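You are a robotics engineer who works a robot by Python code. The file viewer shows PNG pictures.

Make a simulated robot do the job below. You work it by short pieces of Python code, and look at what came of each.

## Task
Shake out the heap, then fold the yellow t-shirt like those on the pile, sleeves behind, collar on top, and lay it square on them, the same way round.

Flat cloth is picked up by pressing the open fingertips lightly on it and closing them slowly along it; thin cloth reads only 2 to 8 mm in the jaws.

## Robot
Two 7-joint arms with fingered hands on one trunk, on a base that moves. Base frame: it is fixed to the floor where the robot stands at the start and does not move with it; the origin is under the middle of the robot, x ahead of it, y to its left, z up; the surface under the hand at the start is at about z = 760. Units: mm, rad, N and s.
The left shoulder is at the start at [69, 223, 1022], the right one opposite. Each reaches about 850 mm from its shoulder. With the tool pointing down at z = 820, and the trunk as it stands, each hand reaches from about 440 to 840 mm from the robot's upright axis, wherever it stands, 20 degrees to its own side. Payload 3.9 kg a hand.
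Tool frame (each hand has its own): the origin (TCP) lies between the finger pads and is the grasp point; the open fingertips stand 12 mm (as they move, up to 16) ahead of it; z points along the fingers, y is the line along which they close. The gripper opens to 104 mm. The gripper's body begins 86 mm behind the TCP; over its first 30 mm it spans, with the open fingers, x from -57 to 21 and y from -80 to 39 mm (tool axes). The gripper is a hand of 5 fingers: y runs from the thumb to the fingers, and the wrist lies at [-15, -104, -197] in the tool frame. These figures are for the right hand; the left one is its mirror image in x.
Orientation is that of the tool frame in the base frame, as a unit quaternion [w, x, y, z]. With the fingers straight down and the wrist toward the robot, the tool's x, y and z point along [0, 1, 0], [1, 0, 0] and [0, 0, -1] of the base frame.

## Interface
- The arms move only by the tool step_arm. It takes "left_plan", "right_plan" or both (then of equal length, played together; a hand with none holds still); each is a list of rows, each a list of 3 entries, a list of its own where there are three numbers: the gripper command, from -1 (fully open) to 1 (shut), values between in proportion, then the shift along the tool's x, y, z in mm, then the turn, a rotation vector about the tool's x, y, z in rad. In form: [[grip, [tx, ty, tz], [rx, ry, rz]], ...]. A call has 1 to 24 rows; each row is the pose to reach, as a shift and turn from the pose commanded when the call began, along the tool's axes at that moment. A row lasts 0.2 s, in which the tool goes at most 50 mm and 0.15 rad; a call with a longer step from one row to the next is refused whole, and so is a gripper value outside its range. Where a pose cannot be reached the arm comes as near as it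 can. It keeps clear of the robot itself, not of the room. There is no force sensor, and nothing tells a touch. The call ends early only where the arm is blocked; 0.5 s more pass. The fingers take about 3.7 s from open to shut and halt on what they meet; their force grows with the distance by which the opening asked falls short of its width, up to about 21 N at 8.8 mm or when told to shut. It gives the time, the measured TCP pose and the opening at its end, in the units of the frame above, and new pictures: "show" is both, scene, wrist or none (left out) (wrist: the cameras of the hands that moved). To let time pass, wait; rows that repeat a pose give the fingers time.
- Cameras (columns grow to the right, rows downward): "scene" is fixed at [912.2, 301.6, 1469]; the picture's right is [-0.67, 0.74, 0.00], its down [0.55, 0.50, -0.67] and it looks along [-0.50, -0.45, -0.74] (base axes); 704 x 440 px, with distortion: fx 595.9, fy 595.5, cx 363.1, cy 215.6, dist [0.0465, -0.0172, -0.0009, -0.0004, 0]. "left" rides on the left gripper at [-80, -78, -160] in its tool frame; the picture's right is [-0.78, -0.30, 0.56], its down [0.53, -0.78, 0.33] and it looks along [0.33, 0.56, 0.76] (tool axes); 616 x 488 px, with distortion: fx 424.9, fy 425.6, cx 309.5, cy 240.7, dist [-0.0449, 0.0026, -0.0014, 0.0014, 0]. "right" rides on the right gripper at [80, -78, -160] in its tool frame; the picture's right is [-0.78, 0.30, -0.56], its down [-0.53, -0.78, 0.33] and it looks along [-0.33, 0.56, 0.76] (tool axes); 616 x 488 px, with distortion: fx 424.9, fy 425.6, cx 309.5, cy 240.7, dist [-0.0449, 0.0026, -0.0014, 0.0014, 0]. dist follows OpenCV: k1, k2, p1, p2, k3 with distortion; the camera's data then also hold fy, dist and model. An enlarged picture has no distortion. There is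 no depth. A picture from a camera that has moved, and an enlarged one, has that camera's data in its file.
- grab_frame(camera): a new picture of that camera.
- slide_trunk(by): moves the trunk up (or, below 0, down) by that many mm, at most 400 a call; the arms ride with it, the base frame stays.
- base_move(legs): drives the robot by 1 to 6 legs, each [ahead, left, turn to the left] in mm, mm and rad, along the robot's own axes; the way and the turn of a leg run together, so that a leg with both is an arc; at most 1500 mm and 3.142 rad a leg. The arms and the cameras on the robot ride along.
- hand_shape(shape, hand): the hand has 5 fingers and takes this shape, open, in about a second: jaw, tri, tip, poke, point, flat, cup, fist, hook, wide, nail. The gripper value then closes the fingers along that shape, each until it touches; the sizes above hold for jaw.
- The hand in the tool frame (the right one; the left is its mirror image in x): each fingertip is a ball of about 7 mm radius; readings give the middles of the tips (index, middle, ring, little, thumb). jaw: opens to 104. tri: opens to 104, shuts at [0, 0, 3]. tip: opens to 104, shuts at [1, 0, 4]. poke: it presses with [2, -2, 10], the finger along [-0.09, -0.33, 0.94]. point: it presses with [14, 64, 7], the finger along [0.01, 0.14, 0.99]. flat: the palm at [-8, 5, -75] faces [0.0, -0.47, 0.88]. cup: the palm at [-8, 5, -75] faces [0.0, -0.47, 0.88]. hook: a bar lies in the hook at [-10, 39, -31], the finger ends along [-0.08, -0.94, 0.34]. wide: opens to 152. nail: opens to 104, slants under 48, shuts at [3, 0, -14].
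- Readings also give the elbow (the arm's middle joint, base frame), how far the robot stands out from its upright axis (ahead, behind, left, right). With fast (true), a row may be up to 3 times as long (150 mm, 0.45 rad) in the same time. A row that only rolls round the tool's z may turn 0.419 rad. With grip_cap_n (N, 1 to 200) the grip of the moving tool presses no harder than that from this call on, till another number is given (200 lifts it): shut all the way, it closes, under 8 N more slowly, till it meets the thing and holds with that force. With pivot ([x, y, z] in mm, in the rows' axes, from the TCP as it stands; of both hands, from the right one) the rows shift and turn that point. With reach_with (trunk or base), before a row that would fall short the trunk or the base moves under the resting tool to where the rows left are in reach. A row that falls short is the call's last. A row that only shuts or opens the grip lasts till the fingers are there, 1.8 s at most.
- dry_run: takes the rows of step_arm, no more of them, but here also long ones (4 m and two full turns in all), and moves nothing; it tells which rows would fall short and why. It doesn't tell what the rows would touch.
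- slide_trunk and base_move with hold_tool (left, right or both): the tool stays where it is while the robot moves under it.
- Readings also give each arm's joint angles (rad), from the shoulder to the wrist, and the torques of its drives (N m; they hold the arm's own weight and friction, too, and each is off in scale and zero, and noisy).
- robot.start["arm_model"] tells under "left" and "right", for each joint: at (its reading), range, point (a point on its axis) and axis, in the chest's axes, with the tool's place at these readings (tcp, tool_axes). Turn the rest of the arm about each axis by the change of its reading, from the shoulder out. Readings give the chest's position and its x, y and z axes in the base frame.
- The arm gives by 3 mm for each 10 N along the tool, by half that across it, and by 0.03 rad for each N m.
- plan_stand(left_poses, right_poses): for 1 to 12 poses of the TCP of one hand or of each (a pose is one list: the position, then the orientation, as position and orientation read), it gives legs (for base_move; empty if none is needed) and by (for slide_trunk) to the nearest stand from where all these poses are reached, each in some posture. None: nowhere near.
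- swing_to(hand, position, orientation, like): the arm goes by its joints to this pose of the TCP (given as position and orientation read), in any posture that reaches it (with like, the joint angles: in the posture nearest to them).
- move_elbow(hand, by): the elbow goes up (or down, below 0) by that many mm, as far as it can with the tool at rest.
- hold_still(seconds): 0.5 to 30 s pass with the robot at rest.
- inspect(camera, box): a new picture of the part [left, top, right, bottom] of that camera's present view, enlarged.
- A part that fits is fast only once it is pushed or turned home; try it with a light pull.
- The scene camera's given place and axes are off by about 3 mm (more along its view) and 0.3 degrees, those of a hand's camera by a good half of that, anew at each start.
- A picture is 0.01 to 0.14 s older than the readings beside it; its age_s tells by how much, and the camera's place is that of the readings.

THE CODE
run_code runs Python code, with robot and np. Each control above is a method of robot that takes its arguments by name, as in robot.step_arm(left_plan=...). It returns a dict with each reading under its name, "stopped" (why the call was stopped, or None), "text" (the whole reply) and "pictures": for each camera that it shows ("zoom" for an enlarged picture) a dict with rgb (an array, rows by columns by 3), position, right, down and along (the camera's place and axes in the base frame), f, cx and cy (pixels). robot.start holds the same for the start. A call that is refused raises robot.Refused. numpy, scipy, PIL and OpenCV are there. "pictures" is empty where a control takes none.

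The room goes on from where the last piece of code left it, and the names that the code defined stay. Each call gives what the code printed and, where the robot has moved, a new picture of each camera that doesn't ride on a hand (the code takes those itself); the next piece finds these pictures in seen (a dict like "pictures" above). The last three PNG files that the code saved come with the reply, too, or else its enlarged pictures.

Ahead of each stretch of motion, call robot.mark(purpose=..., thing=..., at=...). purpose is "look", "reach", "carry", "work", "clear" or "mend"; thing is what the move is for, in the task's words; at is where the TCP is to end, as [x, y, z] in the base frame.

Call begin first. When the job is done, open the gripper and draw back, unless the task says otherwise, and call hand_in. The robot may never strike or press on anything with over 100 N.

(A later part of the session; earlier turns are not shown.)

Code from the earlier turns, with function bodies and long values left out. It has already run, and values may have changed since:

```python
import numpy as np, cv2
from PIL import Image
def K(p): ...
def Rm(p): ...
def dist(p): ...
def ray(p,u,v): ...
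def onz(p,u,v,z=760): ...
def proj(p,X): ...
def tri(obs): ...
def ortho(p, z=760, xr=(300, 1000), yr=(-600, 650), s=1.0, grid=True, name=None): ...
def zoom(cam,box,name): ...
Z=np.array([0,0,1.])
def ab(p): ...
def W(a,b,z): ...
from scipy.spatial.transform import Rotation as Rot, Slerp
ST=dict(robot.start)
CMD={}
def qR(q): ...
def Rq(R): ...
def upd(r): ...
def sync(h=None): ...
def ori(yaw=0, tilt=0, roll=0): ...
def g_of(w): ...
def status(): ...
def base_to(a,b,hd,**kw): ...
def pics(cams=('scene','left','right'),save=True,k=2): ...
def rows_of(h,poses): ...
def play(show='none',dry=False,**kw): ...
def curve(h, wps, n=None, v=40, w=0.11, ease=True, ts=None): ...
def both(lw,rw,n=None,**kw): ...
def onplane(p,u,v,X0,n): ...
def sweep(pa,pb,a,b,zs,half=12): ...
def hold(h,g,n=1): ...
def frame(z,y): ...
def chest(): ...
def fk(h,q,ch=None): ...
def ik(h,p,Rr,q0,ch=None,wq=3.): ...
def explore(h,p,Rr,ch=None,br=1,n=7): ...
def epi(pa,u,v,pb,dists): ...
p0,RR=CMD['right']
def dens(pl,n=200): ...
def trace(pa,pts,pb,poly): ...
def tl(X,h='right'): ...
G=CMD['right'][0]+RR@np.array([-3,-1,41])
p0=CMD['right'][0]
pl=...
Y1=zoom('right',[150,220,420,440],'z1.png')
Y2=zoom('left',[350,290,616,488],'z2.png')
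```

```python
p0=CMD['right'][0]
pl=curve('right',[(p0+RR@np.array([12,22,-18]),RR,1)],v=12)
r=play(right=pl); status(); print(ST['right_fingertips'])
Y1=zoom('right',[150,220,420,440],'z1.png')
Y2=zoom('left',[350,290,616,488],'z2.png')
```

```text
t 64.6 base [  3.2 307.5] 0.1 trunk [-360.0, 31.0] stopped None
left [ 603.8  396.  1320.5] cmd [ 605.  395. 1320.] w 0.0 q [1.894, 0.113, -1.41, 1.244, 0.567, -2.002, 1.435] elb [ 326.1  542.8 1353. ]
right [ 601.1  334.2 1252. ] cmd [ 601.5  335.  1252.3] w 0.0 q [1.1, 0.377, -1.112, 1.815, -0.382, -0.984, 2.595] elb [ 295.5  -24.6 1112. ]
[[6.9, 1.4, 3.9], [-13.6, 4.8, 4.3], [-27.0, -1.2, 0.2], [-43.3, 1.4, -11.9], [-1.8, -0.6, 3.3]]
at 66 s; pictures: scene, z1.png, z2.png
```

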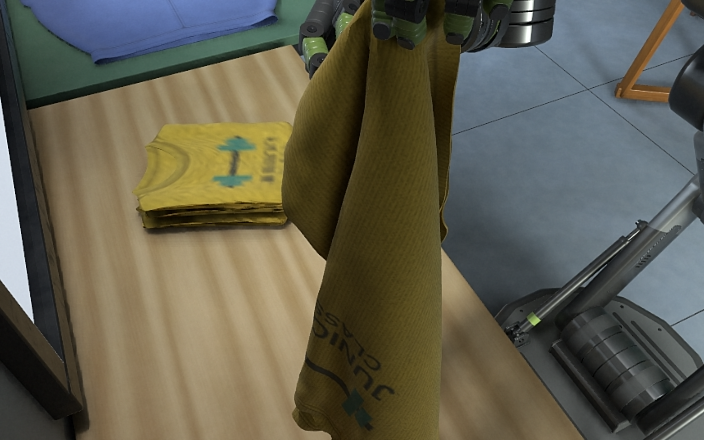

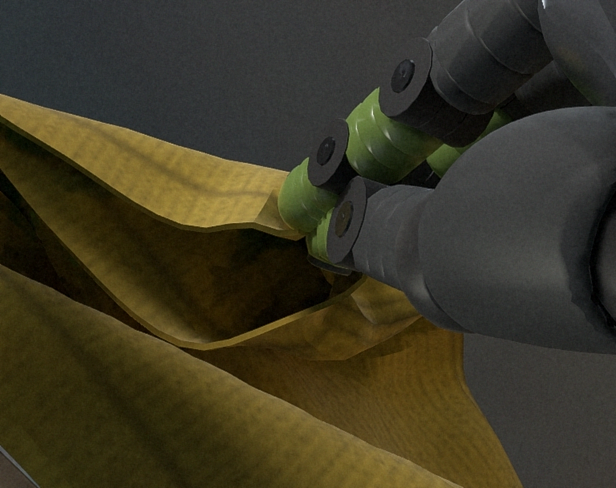

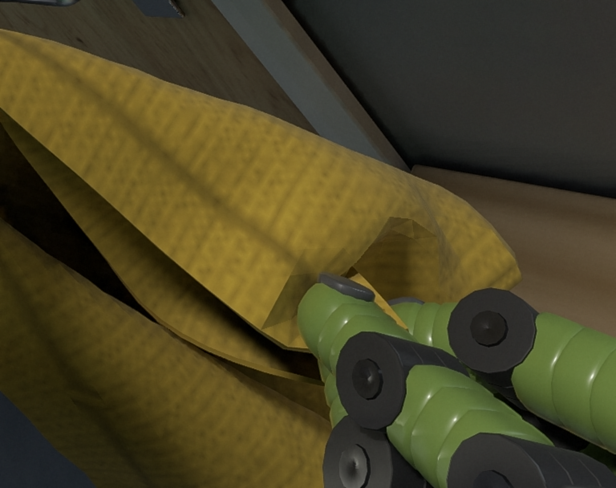

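```python
Y1=zoom('right',[250,285,360,385],'z1.png')
Y2=zoom('left',[450,370,600,488],'z2.png')
Y3=zoom('scene',[280,0,380,90],'z3.png')
```

```text
at 68 s; pictures: z1.png, z2.png, z3.png
```

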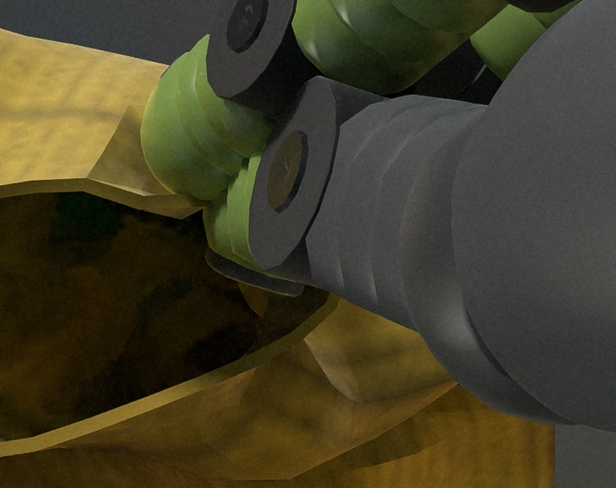

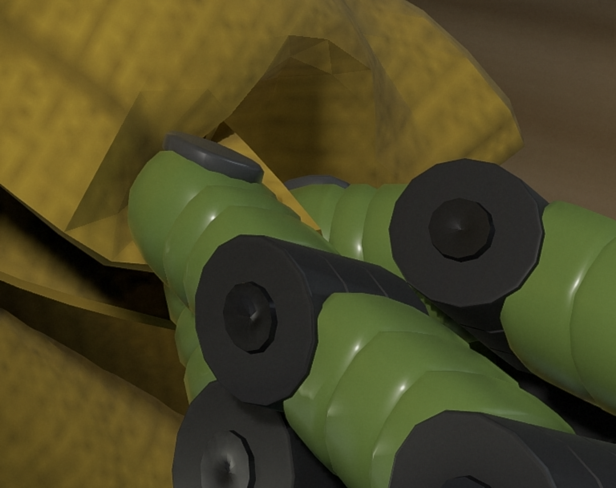

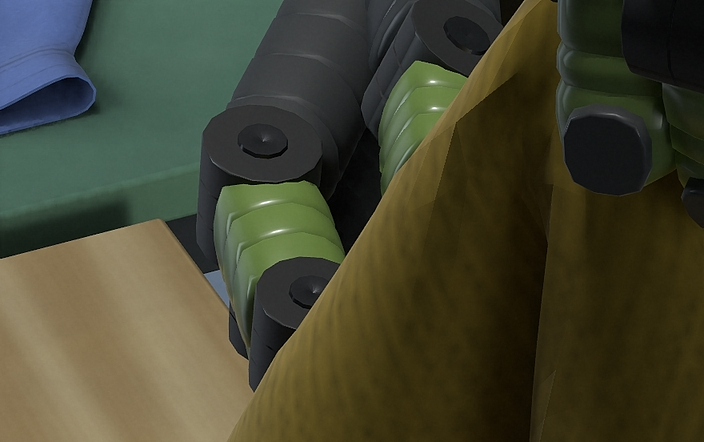

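```python
R2=ori(30,35,10)
Rmid=Slerp([0,1],Rot.from_matrix(np.array([RR,R2])))
lw=[(W(603,392,1318),ori(-5,38),1),(W(600,385,1310),ori(-30,42),1),(W(600,368,1295),ori(-35,45),1)]
rw=[(W(601,325,1259),Rmid(0.05).as_matrix(),1),(W(600,298,1295),Rmid(0.5).as_matrix(),1),(W(600,300,1355),R2,1)]
pl=both(lw,rw,n=22,ts=[1,2,3])
print([round(np.linalg.norm(a[0]-b[0])) for a,b in zip(pl['left'],pl['right'])])
print([round(np.linalg.norm(a[0]+a[1]@[-80,-78,-160]-b[0]-b[1]@[80,-78,-160])) for a,b in zip(pl['left'],pl['right'])])
d=play(dry=True,**pl)
if 'every row' in d['text']:
    robot.mark(purpose='work',thing='yellow t-shirt: hand its weight over to the right hand at the hem corner',at=W(600,300,1355).round().tolist())
    r=play(**pl); status(); print(ST['right_fingertips'])
    P7=pics(('right','left'),k=1.5)
```

```text
[91, 90, 90, 90, 90, 90, 90, 89, 89, 89, 90, 90, 90, 89, 86, 83, 82, 82, 83, 85, 88, 91]
[164, 151, 138, 124, 112, 103, 100, 102, 104, 109, 118, 128, 139, 149, 148, 148, 148, 149, 150, 153, 156, 159]
every row is in reach
left fingertips at the last pose, as now bent (base frame): [[694.0, 109.0, 1297.0], [704.0, 116.0, 1295.0], [716.0, 133.0, 1296.0], [724.0, 147.0, 1305.0], [691.0, 120.0, 1286.0]]
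right fingertips at the last pose, as now bent (base frame): [[671.0, 62.0, 1354.0], [676.0, 43.0, 1351.0], [671.0, 28.0, 1350.0], [669.0, 10.0, 1358.0], [669.0, 53.0, 1351.0]]
t 73.1 base [  3.2 307.5] 0.1 trunk [-360.0, 31.0] stopped None
left [ 599.1  369.1 1295.4] cmd [ 600.  368. 1295.] w 0.0 q [1.634, 0.763, -1.279, 1.765, 0.915, -0.618, 0.73] elb [ 264.8  738.  1267. ]
right [ 600.   299.8 1355. ] cmd [ 600.  300. 1355.] w 0.0 q [2.154, 0.522, -1.758, 1.524, 1.337, -0.599, 0.949] elb [ 261.9  -67.1 1404. ]
[[6.9, 1.4, 3.9], [-13.8, 4.6, 6.0], [-27.0, -1.2, 0.2], [-43.3, 1.4, -11.9], [-2.1, 0.3, 3.0]]
at 75 s; pictures: scene, right.png, left.png
```

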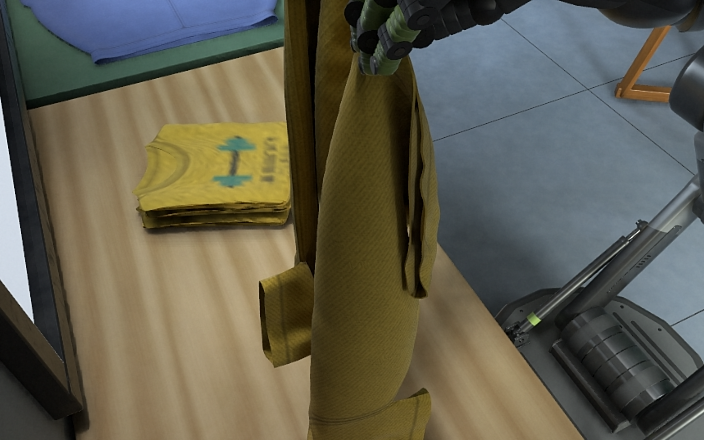

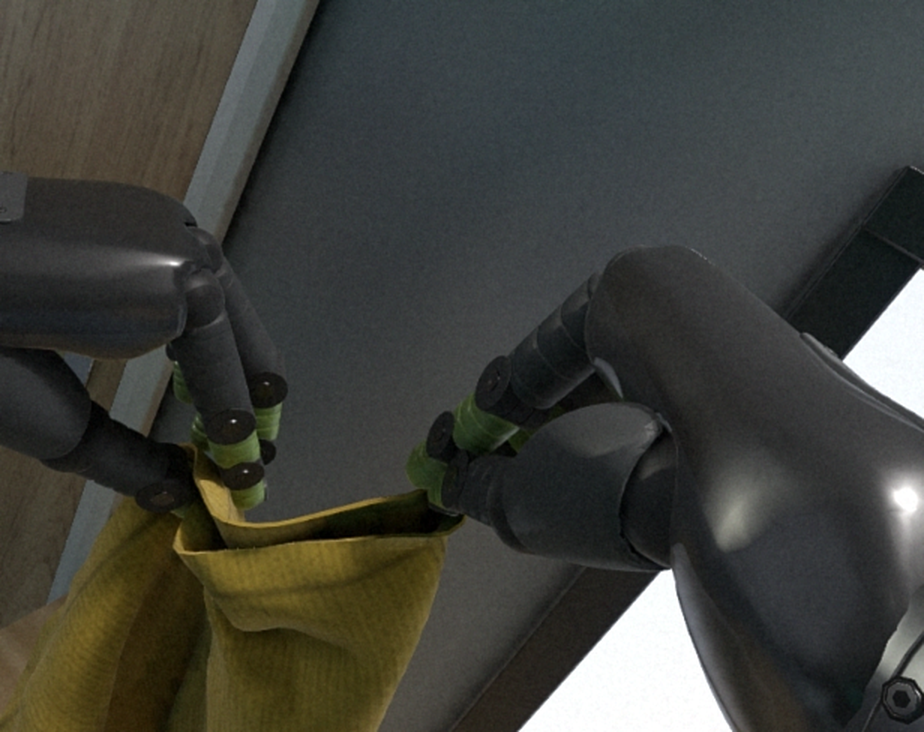

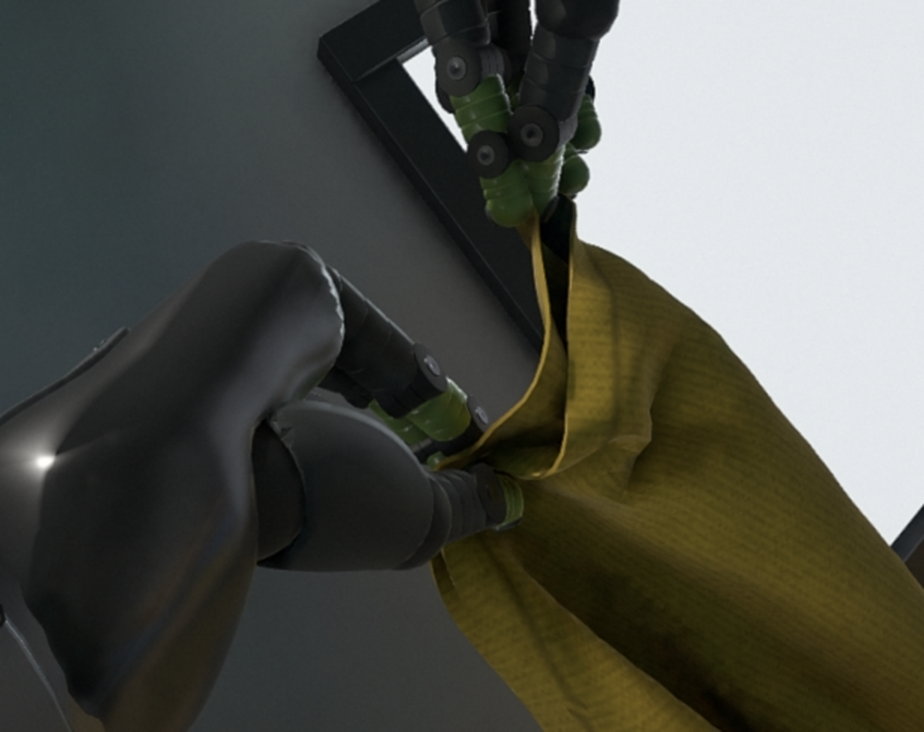

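```python
RL=CMD['left'][1]
pl=both([(W(598,352,1288),RL,1)],[(W(600,300,1372),R2,1)],n=4)
pl['left']+= [(W(598,352,1288),RL,g_of(50))]*4; pl['right']+=[pl['right'][-1]]*4
robot.mark(purpose='clear',thing='hem of the yellow t-shirt: left hand lets go',at=W(520,440,1280).round().tolist())
r=play(**pl); status(); print(ST['right_fingertips'])
P7=pics(('left',),k=1.5)
```

```text
t 78.1 base [  3.2 307.5] 0.1 trunk [-360.0, 31.0] stopped None
left [ 597.1  352.8 1289.1] cmd [ 598.  352. 1288.] w 50.1 q [1.611, 0.726, -1.267, 1.775, 0.846, -0.644, 0.778] elb [ 273.   728.4 1262. ]
right [ 599.7  299.6 1371.6] cmd [ 600.  300. 1372.] w 0.0 q [2.168, 0.511, -1.735, 1.489, 1.395, -0.623, 0.894] elb [ 260.5  -63.4 1409. ]
[[6.9, 1.4, 3.9], [-13.8, 4.6, 6.0], [-27.0, -1.2, 0.2], [-43.3, 1.4, -11.9], [-2.1, 0.3, 3.0]]
at 79 s; pictures: scene, left.png
```

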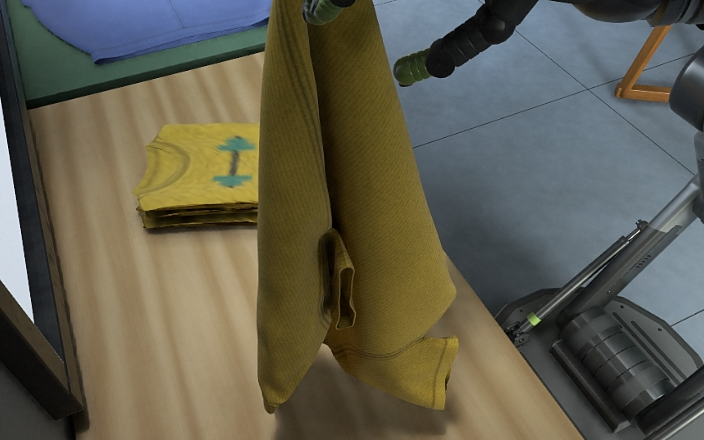

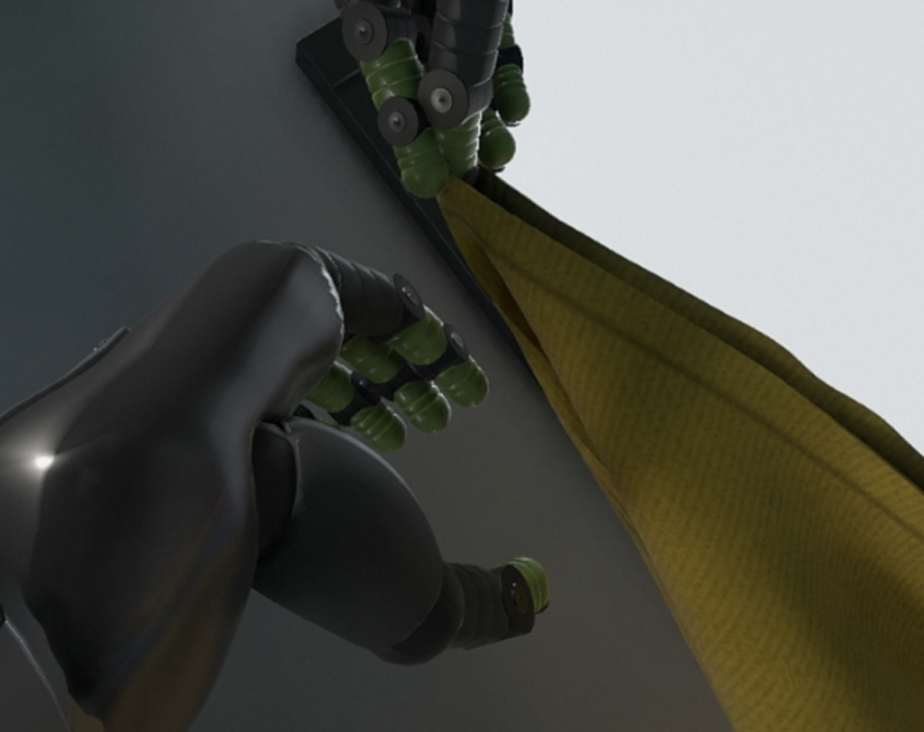

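```python
S7=robot.grab_frame(camera='scene')['pictures']['scene']
Y1=zoom('scene',[330,200,510,420],'z1.png')
for z in (1110,1090,1070,1050): X=onz(S7,456,295,z); print(ab(X),np.linalg.norm(X-ST['right_position']).round())
P7=pics(('right',),k=1.5)
```

```text
[ 564.9  427.7 1110. ] 293.0
[ 555.4  417.  1090. ] 308.0
[ 546.   406.3 1070. ] 324.0
[ 536.6  395.6 1050. ] 341.0
at 84 s; pictures: z1.png, right.png
```

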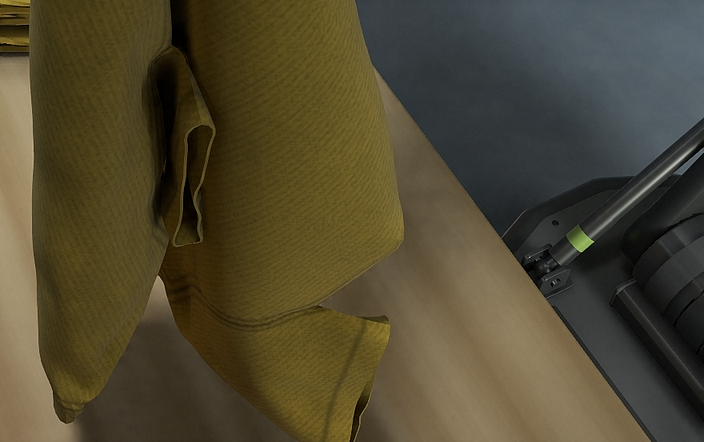

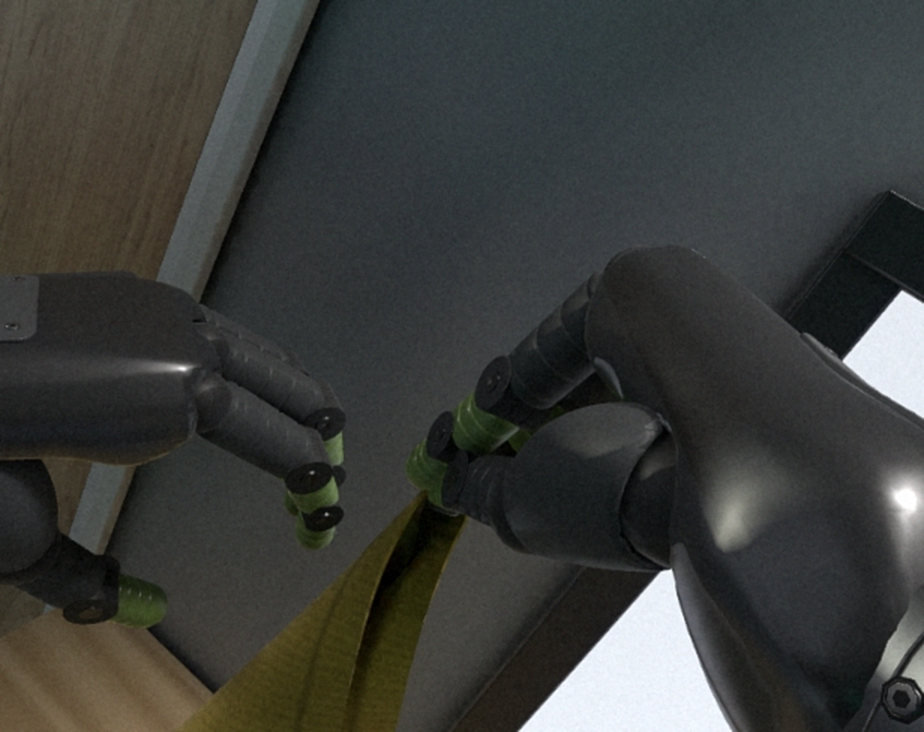

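```python
RL=frame(W(0.64,-0.77,0.0),W(0.74,0.62,0.25))
pre=W(500,490,1090)
pl=curve('left',[(W(540,440,1240),Slerp([0,1],Rot.from_matrix(np.array([CMD['left'][1],RL])))(0.35).as_matrix(),g_of(56)),(pre,RL,g_of(56))],v=35)
d=play(left=pl,dry=True)
if 'every row' in d['text']:
    robot.mark(purpose='reach',thing='free hem corner of the yellow t-shirt',at=W(550,380,1070).round().tolist())
    r=play(left=pl); status()
    P8=pics(('left',),k=2)
```

```text
every row is in reach
left fingertips at the last pose, as now bent (base frame): [[675.0, 274.0, 1105.0], [679.0, 276.0, 1088.0], [681.0, 281.0, 1073.0], [683.0, 294.0, 1059.0], [616.0, 257.0, 1083.0]]
t 89.6 base [  3.2 307.5] 0.1 trunk [-360.0, 31.0] stopped None
left [ 498.1  490.3 1091.3] cmd [ 500.  490. 1090.] w 54.9 q [-0.017, 0.543, -0.176, 2.119, -0.185, -0.284, 2.068] elb [ 30.  692.1 963. ]
right [ 599.3  299.8 1371.7] cmd [ 600.  300. 1372.] w 0.0 q [2.175, 0.508, -1.747, 1.482, 1.405, -0.616, 0.888] elb [ 260.1  -62.5 1410. ]
at 90 s; pictures: scene, left.png
```

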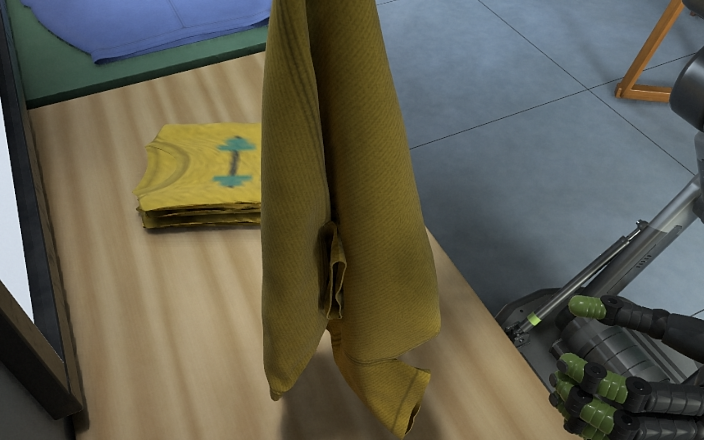

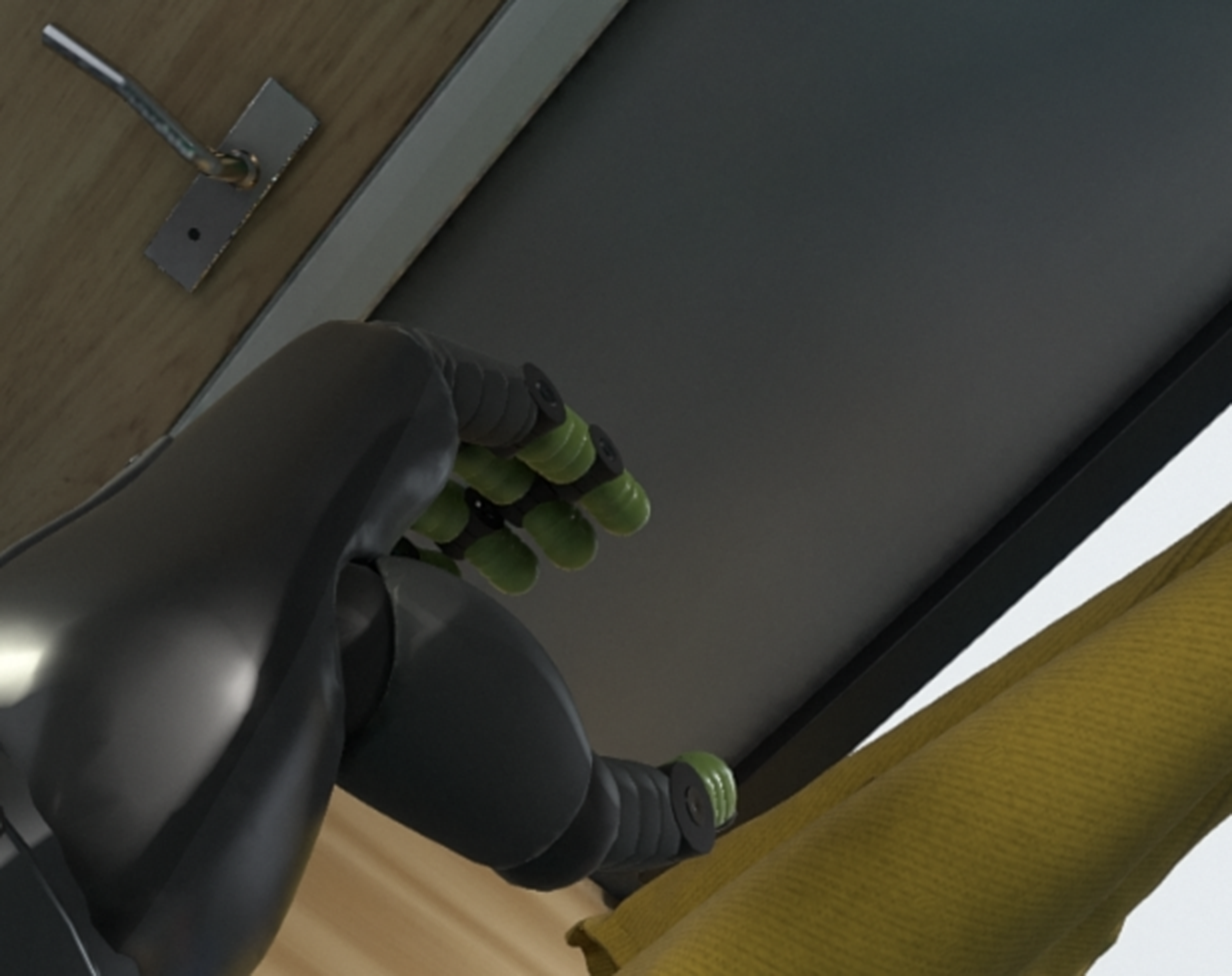

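```python
R2b=ori(-40,35,0)
RL=frame(W(0.5,-0.866,0.0),W(0.84,0.48,0.2))
pl=both([(W(500,470,1085),RL,g_of(56))],[(W(610,245,1375),R2b,1)],n=20)
d=play(dry=True,**pl)
print(explore('right',W(610,245,1375),R2b,None,-1))
```

```text
every row is in reach
left fingertips at the last pose, as now bent (base frame): [[671.0, 251.0, 1099.0], [674.0, 252.0, 1082.0], [677.0, 256.0, 1067.0], [680.0, 269.0, 1051.0], [603.0, 243.0, 1079.0]]
right fingertips at the last pose, as now bent (base frame): [[665.0, -1.0, 1373.0], [649.0, -13.0, 1372.0], [633.0, -13.0, 1374.0], [617.0, -16.0, 1386.0], [656.0, -3.0, 1372.0]]
[(0.29, [2.24, -0.05, -1.9, 1.04, 1.05, -1.71, 1.54], [273.0, 116.0, 1442.0]), (0.14, [2.06, -0.02, -1.57, 1.04, 0.69, -1.86, 1.41], [302.0, 108.0, 1398.0])]
at 90 s; pictures: scene
```

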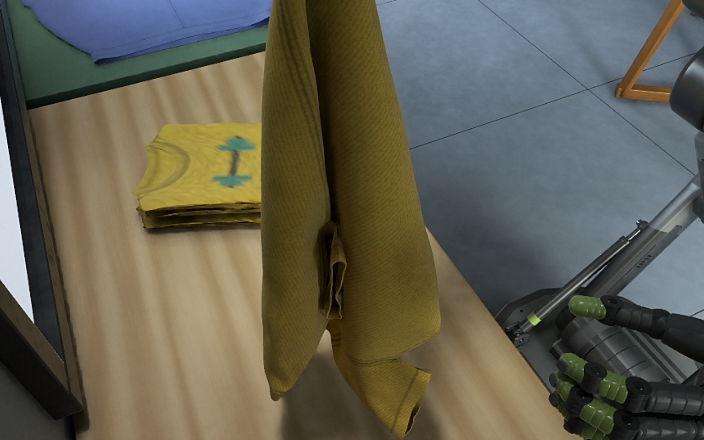

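```python
robot.mark(purpose='reach',thing='free hem corner of the yellow t-shirt: turn it toward the left hand',at=W(610,245,1375).round().tolist())
r=play(**pl); status()
r=robot.hold_still(seconds=2); upd(r)
P8=pics(('left',),k=2)
```

```text
t 94.7 base [  3.2 307.5] 0.1 trunk [-360.0, 31.0] stopped None
left [ 498.4  471.  1086.6] cmd [ 500.  470. 1085.] w 54.9 q [0.066, 0.695, -0.29, 2.056, -0.031, -0.183, 2.128] elb [ 50.7 731.7 993. ]
right [ 610.5  244.7 1375. ] cmd [ 610.  245. 1375.] w 0.0 q [2.293, -0.056, -1.984, 1.065, 1.143, -1.667, 1.578] elb [ 264.8  116.1 1456. ]
at 97 s; pictures: scene, left.png
```

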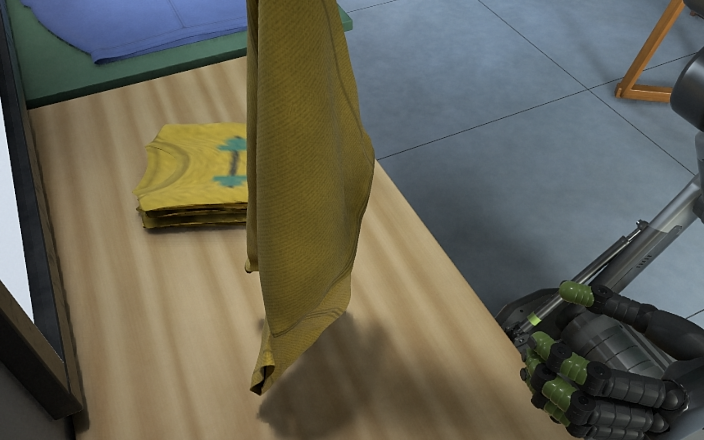

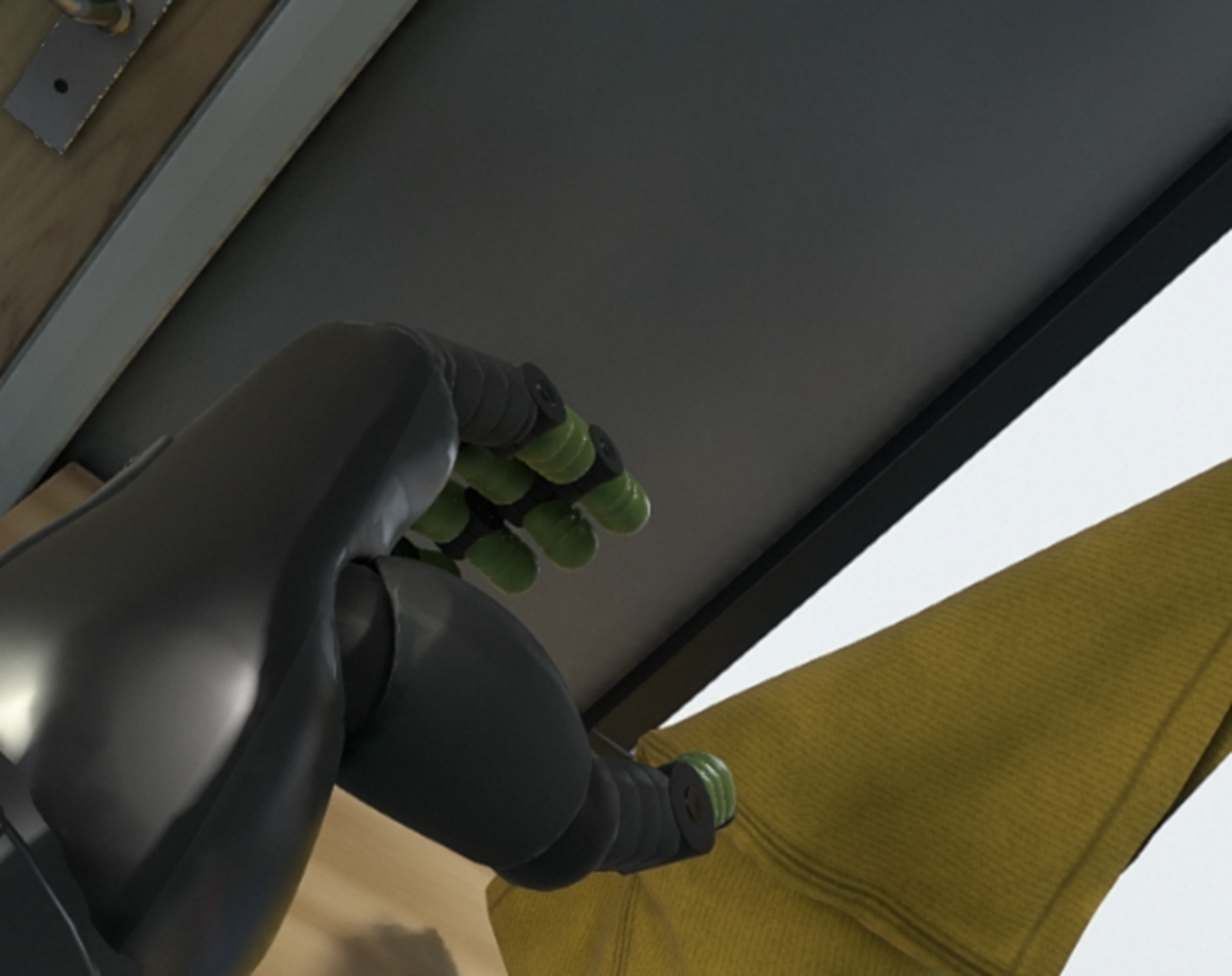

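```python
import time
Y1=zoom('scene',[240,80,420,330],'z1.png')
Y2=zoom('left',[300,270,616,488],'z2.png')
a1=pics(('scene',),save=False)['scene']; time.sleep(0.7); a2=pics(('scene',),save=False)['scene']
Image.fromarray(np.hstack([a1['rgb'][:,200:480],a2['rgb'][:,200:480]])).save('z3.png')
for o in ([(seen['scene'],374,168),(P8['left'],1050/2,985/2)],[(seen['scene'],362,130),(P8['left'],1122/2,878/2)]):
    X,e=tri(o);print(ab(X),e)
```

```text
[ 528.9  230.2 1062.6] [np.float64(6.4889287599746694), np.float64(6.488928759974832)]
[ 543.   229.3 1110.5] [np.float64(2.165217196325774), np.float64(2.165217196325537)]
at 97 s; pictures: z1.png, z2.png, z3.png
```

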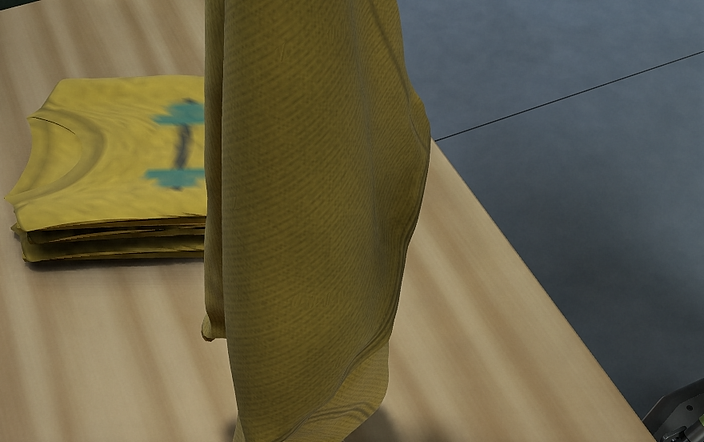

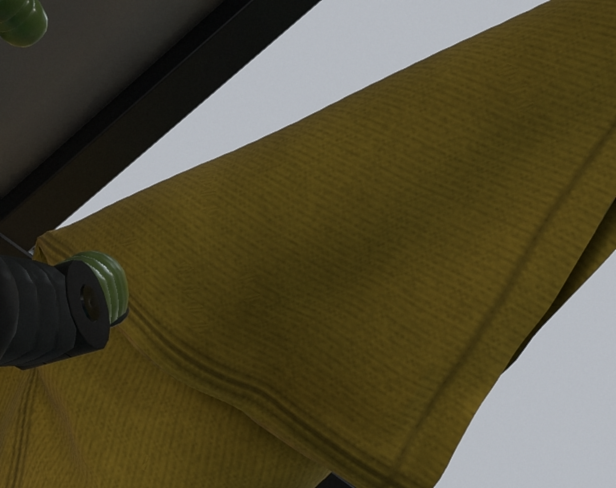

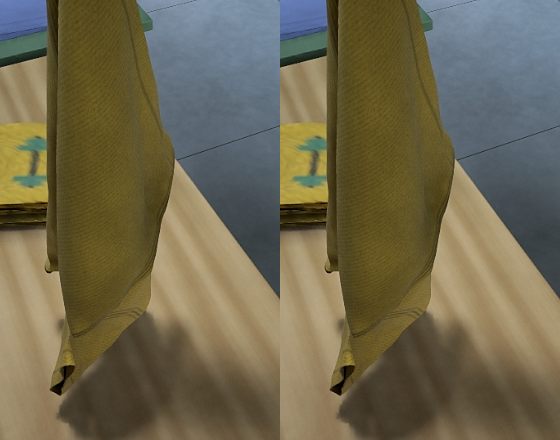

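```python
print('seam');[print(ab(X),round(e,1),i) for X,e,i in trace(Y2,[(140,320),(200,378),(270,410),(330,448),(395,480)],Y1,[(428,140),(420,200),(405,250),(392,310),(370,345),(320,405),(290,440)])]
print('hemline');[print(ab(X),round(e,1),i) for X,e,i in trace(Y2,[(398,465),(440,385),(490,300),(550,210)],Y1,[(368,0),(395,60),(412,100),(424,135)])]
```

```text
seam
[ 603.2  305.1 1008.6] 0.2 125
[ 578.   283.8 1016.2] 0.2 91
[ 561.   264.7 1032.5] 0.1 59
[ 545.3  247.7 1042.7] 0.1 34
[ 532.6  229.3 1054.7] 0.1 9
hemline
[ 534.   227.  1062.4] 4.9 199
[ 543.5  243.4 1093.3] 0.1 184
[ 555.2  249.6 1129.4] 0.1 126
[ 568.9  252.  1169.8] 0.0 43
at 97 s; pictures: none, as the robot has not moved
```

```python
uu=W(0.77,-0.63,0); xx=W(0.63,0.77,0)
def Rk(p,rl):
    z=uu*np.cos(np.radians(p))+Z*np.sin(np.radians(p)); y=-uu*np.sin(np.radians(p))+Z*np.cos(np.radians(p))
    return Rot.from_rotvec(uu*np.radians(rl)).as_matrix()@frame(z,y)
for sh in ([0,0,0],[-20,40,20],[0,50,30]):
    Pk=W(542,238,1068)+W(*sh)
    for p in (25,35):
        Rr=Rk(p,-18); print(sh,p,ab(Rr[:,0]),ab(Pk+Rr@[15,-104,-197]),explore('left',Pk,Rr,None,-1)[:1])
    print(explore('right',W(610,245,1375)+W(*sh),R2b,None,-1)[:1])
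```

```text
[0, 0, 0] 25 [ 0.6  0.7 -0.3] [412.5 291.7 894.2] [(0.2, [0.45, -0.2, -0.57, 0.92, 0.32, 1.22, 0.16], [166.0, 452.0, 965.0])]
[0, 0, 0] 35 [ 0.6  0.7 -0.3] [434.  265.9 874.6] [(0.09, [0.62, -0.31, -0.57, 0.51, 0.37, 1.6, 0.2], [206.0, 417.0, 1004.0])]
[(0.29, [2.24, -0.05, -1.9, 1.04, 1.05, -1.71, 1.55], [274.0, 116.0, 1443.0])]
[-20, 40, 20] 25 [ 0.6  0.7 -0.3] [392.5 331.7 914.2] [(0.32, [0.33, -0.08, -0.57, 1.21, 0.35, 1.08, 0.15], [136.0, 490.0, 944.0])]
[-20, 40, 20] 35 [ 0.6  0.7 -0.3] [414.  305.9 894.6] [(0.24, [0.44, -0.17, -0.57, 0.96, 0.36, 1.38, 0.16], [164.0, 463.0, 962.0])]
[(0.24, [2.28, -0.16, -1.9, 0.94, 1.11, -1.74, 1.52], [260.0, 153.0, 1451.0])]
[0, 50, 30] 25 [ 0.6  0.7 -0.3] [412.5 341.7 924.2] [(0.34, [0.39, -0.06, -0.57, 1.18, 0.39, 1.07, 0.16], [153.0, 496.0, 951.0])]
[0, 50, 30] 35 [ 0.6  0.7 -0.3] [434.  315.9 904.6] [(0.25, [0.49, -0.15, -0.57, 0.92, 0.4, 1.37, 0.18], [180.0, 468.0, 970.0])]
[(0.17, [2.11, -0.24, -1.57, 0.71, 0.71, -1.8, 1.32], [282.0, 178.0, 1408.0])]
at 97 s; pictures: none, as the robot has not moved
```

```python
RL=Rk(30,-18); Pk=W(542,278,1093); pre=Pk-uu*70-Z*20
pl=both([(pre,RL,g_of(66))],[(W(610,285,1400),R2b,1)],n=20)
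d=play(dry=True,**pl)
if 'every row' in d['text']:
    robot.mark(purpose='reach',thing='free hem corner of the yellow t-shirt',at=Pk.round().tolist())
    r=play(**pl); status()
    r=robot.hold_still(seconds=1.5); upd(r)
    P9=pics(('left',),k=2)
```

```text
every row is in reach
left fingertips at the last pose, as now bent (base frame): [[569.0, 132.0, 1107.0], [583.0, 140.0, 1101.0], [594.0, 150.0, 1095.0], [600.0, 167.0, 1086.0], [573.0, 95.0, 1046.0]]
right fingertips at the last pose, as now bent (base frame): [[680.0, 36.0, 1398.0], [664.0, 24.0, 1398.0], [648.0, 24.0, 1399.0], [631.0, 21.0, 1411.0], [670.0, 33.0, 1399.0]]
t 103.8 base [  3.2 307.5] 0.1 trunk [-360.0, 31.0] stopped None
left [ 486.6  323.3 1073.9] cmd [ 488.1  322.1 1073. ] w 65.4 q [0.244, 0.017, -0.586, 1.306, 0.401, 1.204, 0.148] elb [109.8 520.5 932. ]
right [ 609.6  284.5 1399.5] cmd [ 610.  285. 1400.] w 0.0 q [2.178, -0.182, -1.716, 0.819, 0.888, -1.775, 1.401] elb [ 279.   158.5 1425. ]
at 106 s; pictures: scene, left.png
```

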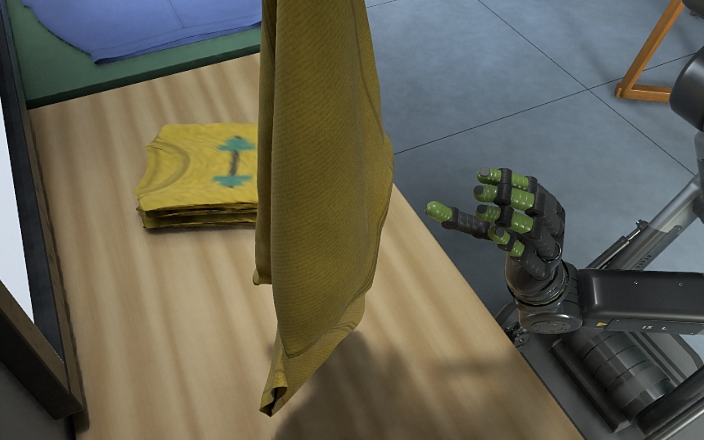

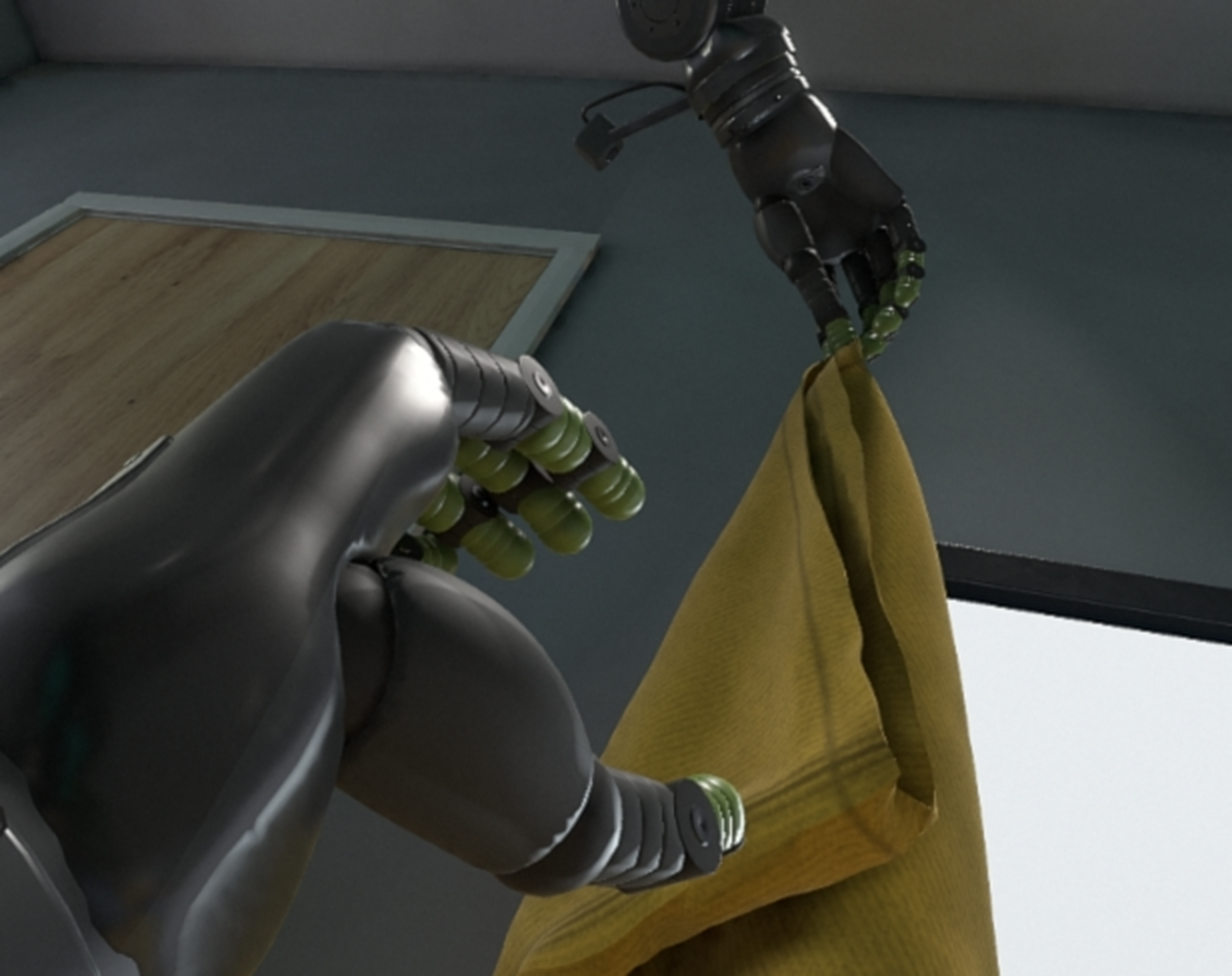

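```python
Y1=zoom('scene',[320,90,460,270],'z1.png')
Y2=zoom('left',[340,320,520,470],'z2.png')
SS=seen['scene']; PL=P9['left']
poly=[(383,100),(383,128),(391,140),(394,165),(389,195),(381,235),(374,280)]
for X,e,i in trace(PL,[(862/2,650/2),(885/2,738/2),(897/2,790/2),(838/2,765/2),(760/2,810/2)],SS,poly): print(ab(X),tl(X,'left'),round(e,1),i)
```

```text
[ 533.4  267.2 1119.9] [-27.  -2.  82.] 0.1 47
[ 526.1  260.7 1087.2] [-26. -30.  63.] 0.1 69
[ 524.3  257.7 1072.1] [-25. -44.  56.] 0.0 79
[ 532.6  271.  1080.8] [-13. -32.  61.] 0.2 84
[ 546.   288.7 1070.6] [ 11. -34.  59.] 0.1 111
at 106 s; pictures: z1.png, z2.png
```

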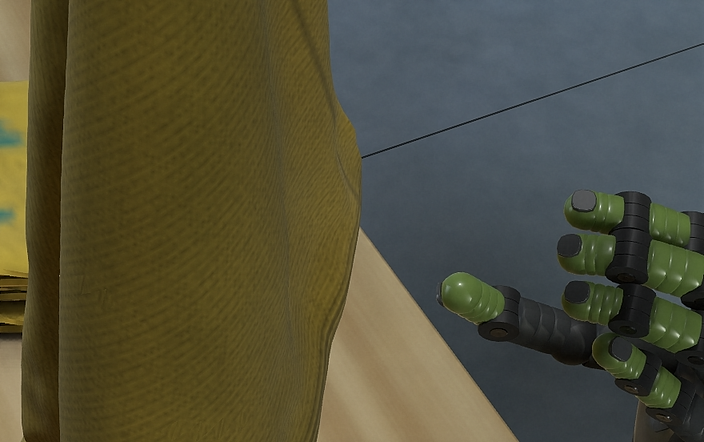

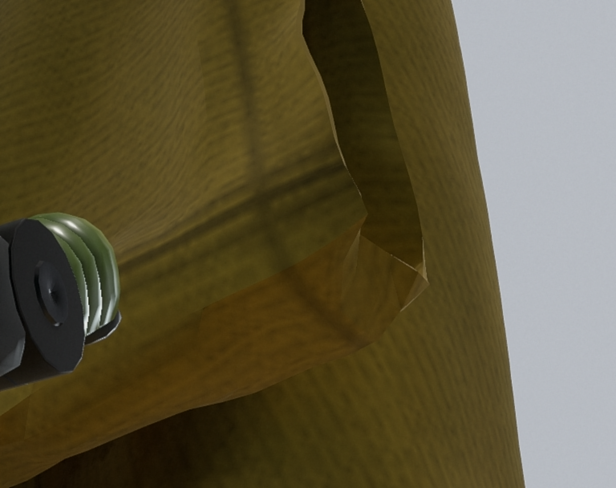

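```python
p0=np.array(ST['left_position']); RLm=qR(ST['left_orientation'])
G=p0+RLm@np.array([-4,-23,80]); RL2=Rk(36,-18)
pl=curve('left',[(p0+RLm@np.array([-4,-24,35]),Rk(33,-18),g_of(80)),(G,RL2,g_of(80))],v=16)
d=play(left=pl,dry=True)
if 'every row' in d['text']:
    r=play(left=pl); status()
    Y2=zoom('left',[220,200,500,450],'z2.png')
```

```text
every row is in reach
left fingertips at the last pose, as now bent (base frame): [[606.0, 69.0, 1129.0], [621.0, 77.0, 1124.0], [633.0, 88.0, 1117.0], [637.0, 104.0, 1109.0], [616.0, 23.0, 1066.0]]
t 107.7 base [  3.2 307.5] 0.1 trunk [-360.0, 31.0] stopped None
left [ 548.9  274.5 1095. ] cmd [ 550.7  274.  1094.3] w 80.7 q [0.623, -0.093, -0.874, 0.827, 0.723, 1.503, 0.063] elb [214.2 480.6 989. ]
right [ 609.4  284.1 1399.7] cmd [ 610.  285. 1400.] w 0.0 q [2.18, -0.18, -1.716, 0.822, 0.888, -1.777, 1.403] elb [ 278.5  157.2 1424.9]
at 109 s; pictures: scene, z2.png
```

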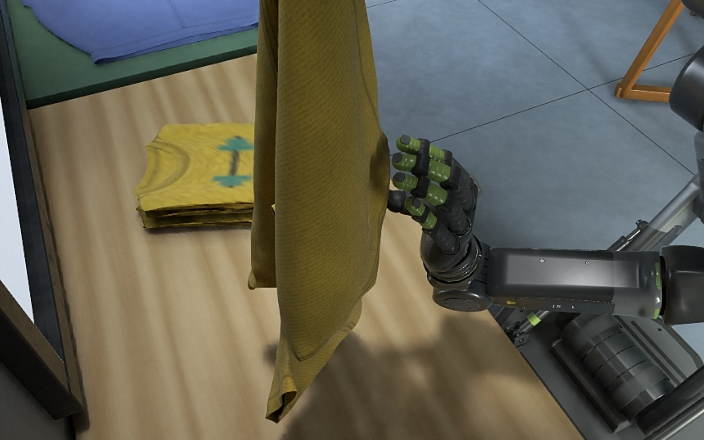

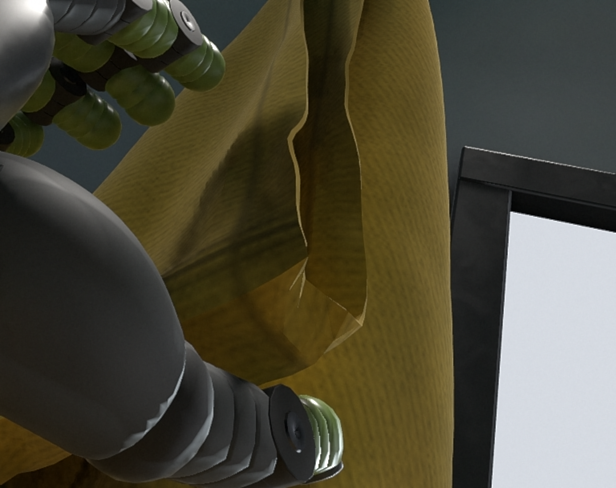

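```python
for o in ([(PL,895/2,789/2),(Y2,307,257)],[(PL,935/2,820/2),(Y2,362,323)],[(PL,897/2,857/2),(Y2,297,372)],[(PL,862/2,650/2),(Y2,291,140)]):
    X,e=tri(o);print(tl(X,'left'),np.round(e,1))
print(ST['left_fingertips'])
```

```text
[-15. -17.  -0.] [1.6 1.6]
[-14. -28.  23.] [0.1 0.1]
[ -1. -34.  11.] [1.5 1.5]
[-17.  23.  23.] [1.4 1.4]
[[-5.8, 46.8, 3.7], [11.1, 47.0, 4.3], [28.1, 46.3, -0.8], [42.4, 48.3, -15.3], [1.1, -47.3, 2.8]]
at 109 s; pictures: none, as the robot has not moved
```

```python
def tips(h): return np.array(ST[h+'_position'])+np.array(ST[h+'_fingertips'])@qR(ST[h+'_orientation']).T
def draw(p,pts,name,col=(255,0,0)):
    im=p['rgb'].copy()
    for i,(u,v) in enumerate(proj(p,pts)):
        cv2.circle(im,(int(u),int(v)),3,col,-1); cv2.putText(im,str(i),(int(u)+4,int(v)),0,0.5,col,1)
    Image.fromarray(im).save(name)
Y1=zoom('scene',[340,105,470,235],'z1.png')
Xs=[tri(o)[0] for o in ([(PL,895/2,789/2),(Y2,307,257)],[(PL,935/2,820/2),(Y2,362,323)],[(PL,862/2,650/2),(Y2,291,140)])]
draw(Y1,np.vstack([tips('left'),Xs]),'z1.png')
```

```text
at 110 s; pictures: z1.png
```

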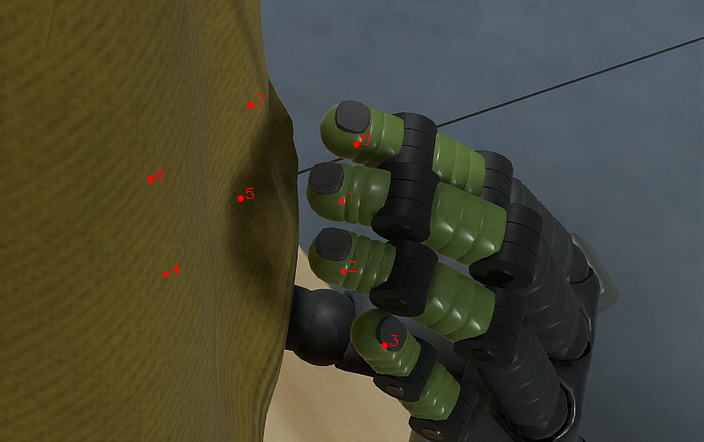

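```python
p0,RL2=CMD['left']; G=p0+RL2@np.array([3,-3,17])
pl=[(p0+RL2@np.array([1,-2,8]),RL2,g_of(78)),(G,RL2,g_of(70))]+[(G,RL2,1)]*14
d=play(left=pl[:3],dry=True)
if 'every row' in d['text']:
    r=play(left=pl,grip_cap_n=12); status(); print(ST['left_fingertips'])
    Y2=zoom('left',[220,200,500,450],'z2.png')
    Y1=zoom('scene',[320,105,450,235],'z1.png')
```

```text
every row is in reach
left fingertips at the last pose, as now bent (base frame): [[618.0, 63.0, 1142.0], [632.0, 71.0, 1136.0], [644.0, 82.0, 1129.0], [648.0, 98.0, 1117.0], [629.0, 7.0, 1066.0]]
t 114.1 base [  3.2 307.5] 0.1 trunk [-360.0, 31.0] stopped None
left [ 564.6  268.3 1101.5] cmd [ 566.   268.2 1100.6] w 0.0 q [0.695, -0.119, -0.925, 0.733, 0.792, 1.532, 0.073] elb [ 230.9  471.1 1005. ]
right [ 609.5  284.  1399.6] cmd [ 610.  285. 1400.] w 0.0 q [2.18, -0.18, -1.716, 0.822, 0.888, -1.777, 1.403] elb [ 278.5  157.2 1424.9]
[[-5.0, 5.4, 4.9], [10.9, 3.8, 4.2], [28.3, -0.5, -0.5], [42.6, 1.5, -12.7], [1.6, -6.7, 3.0]]
at 116 s; pictures: scene, z2.png, z1.png
```

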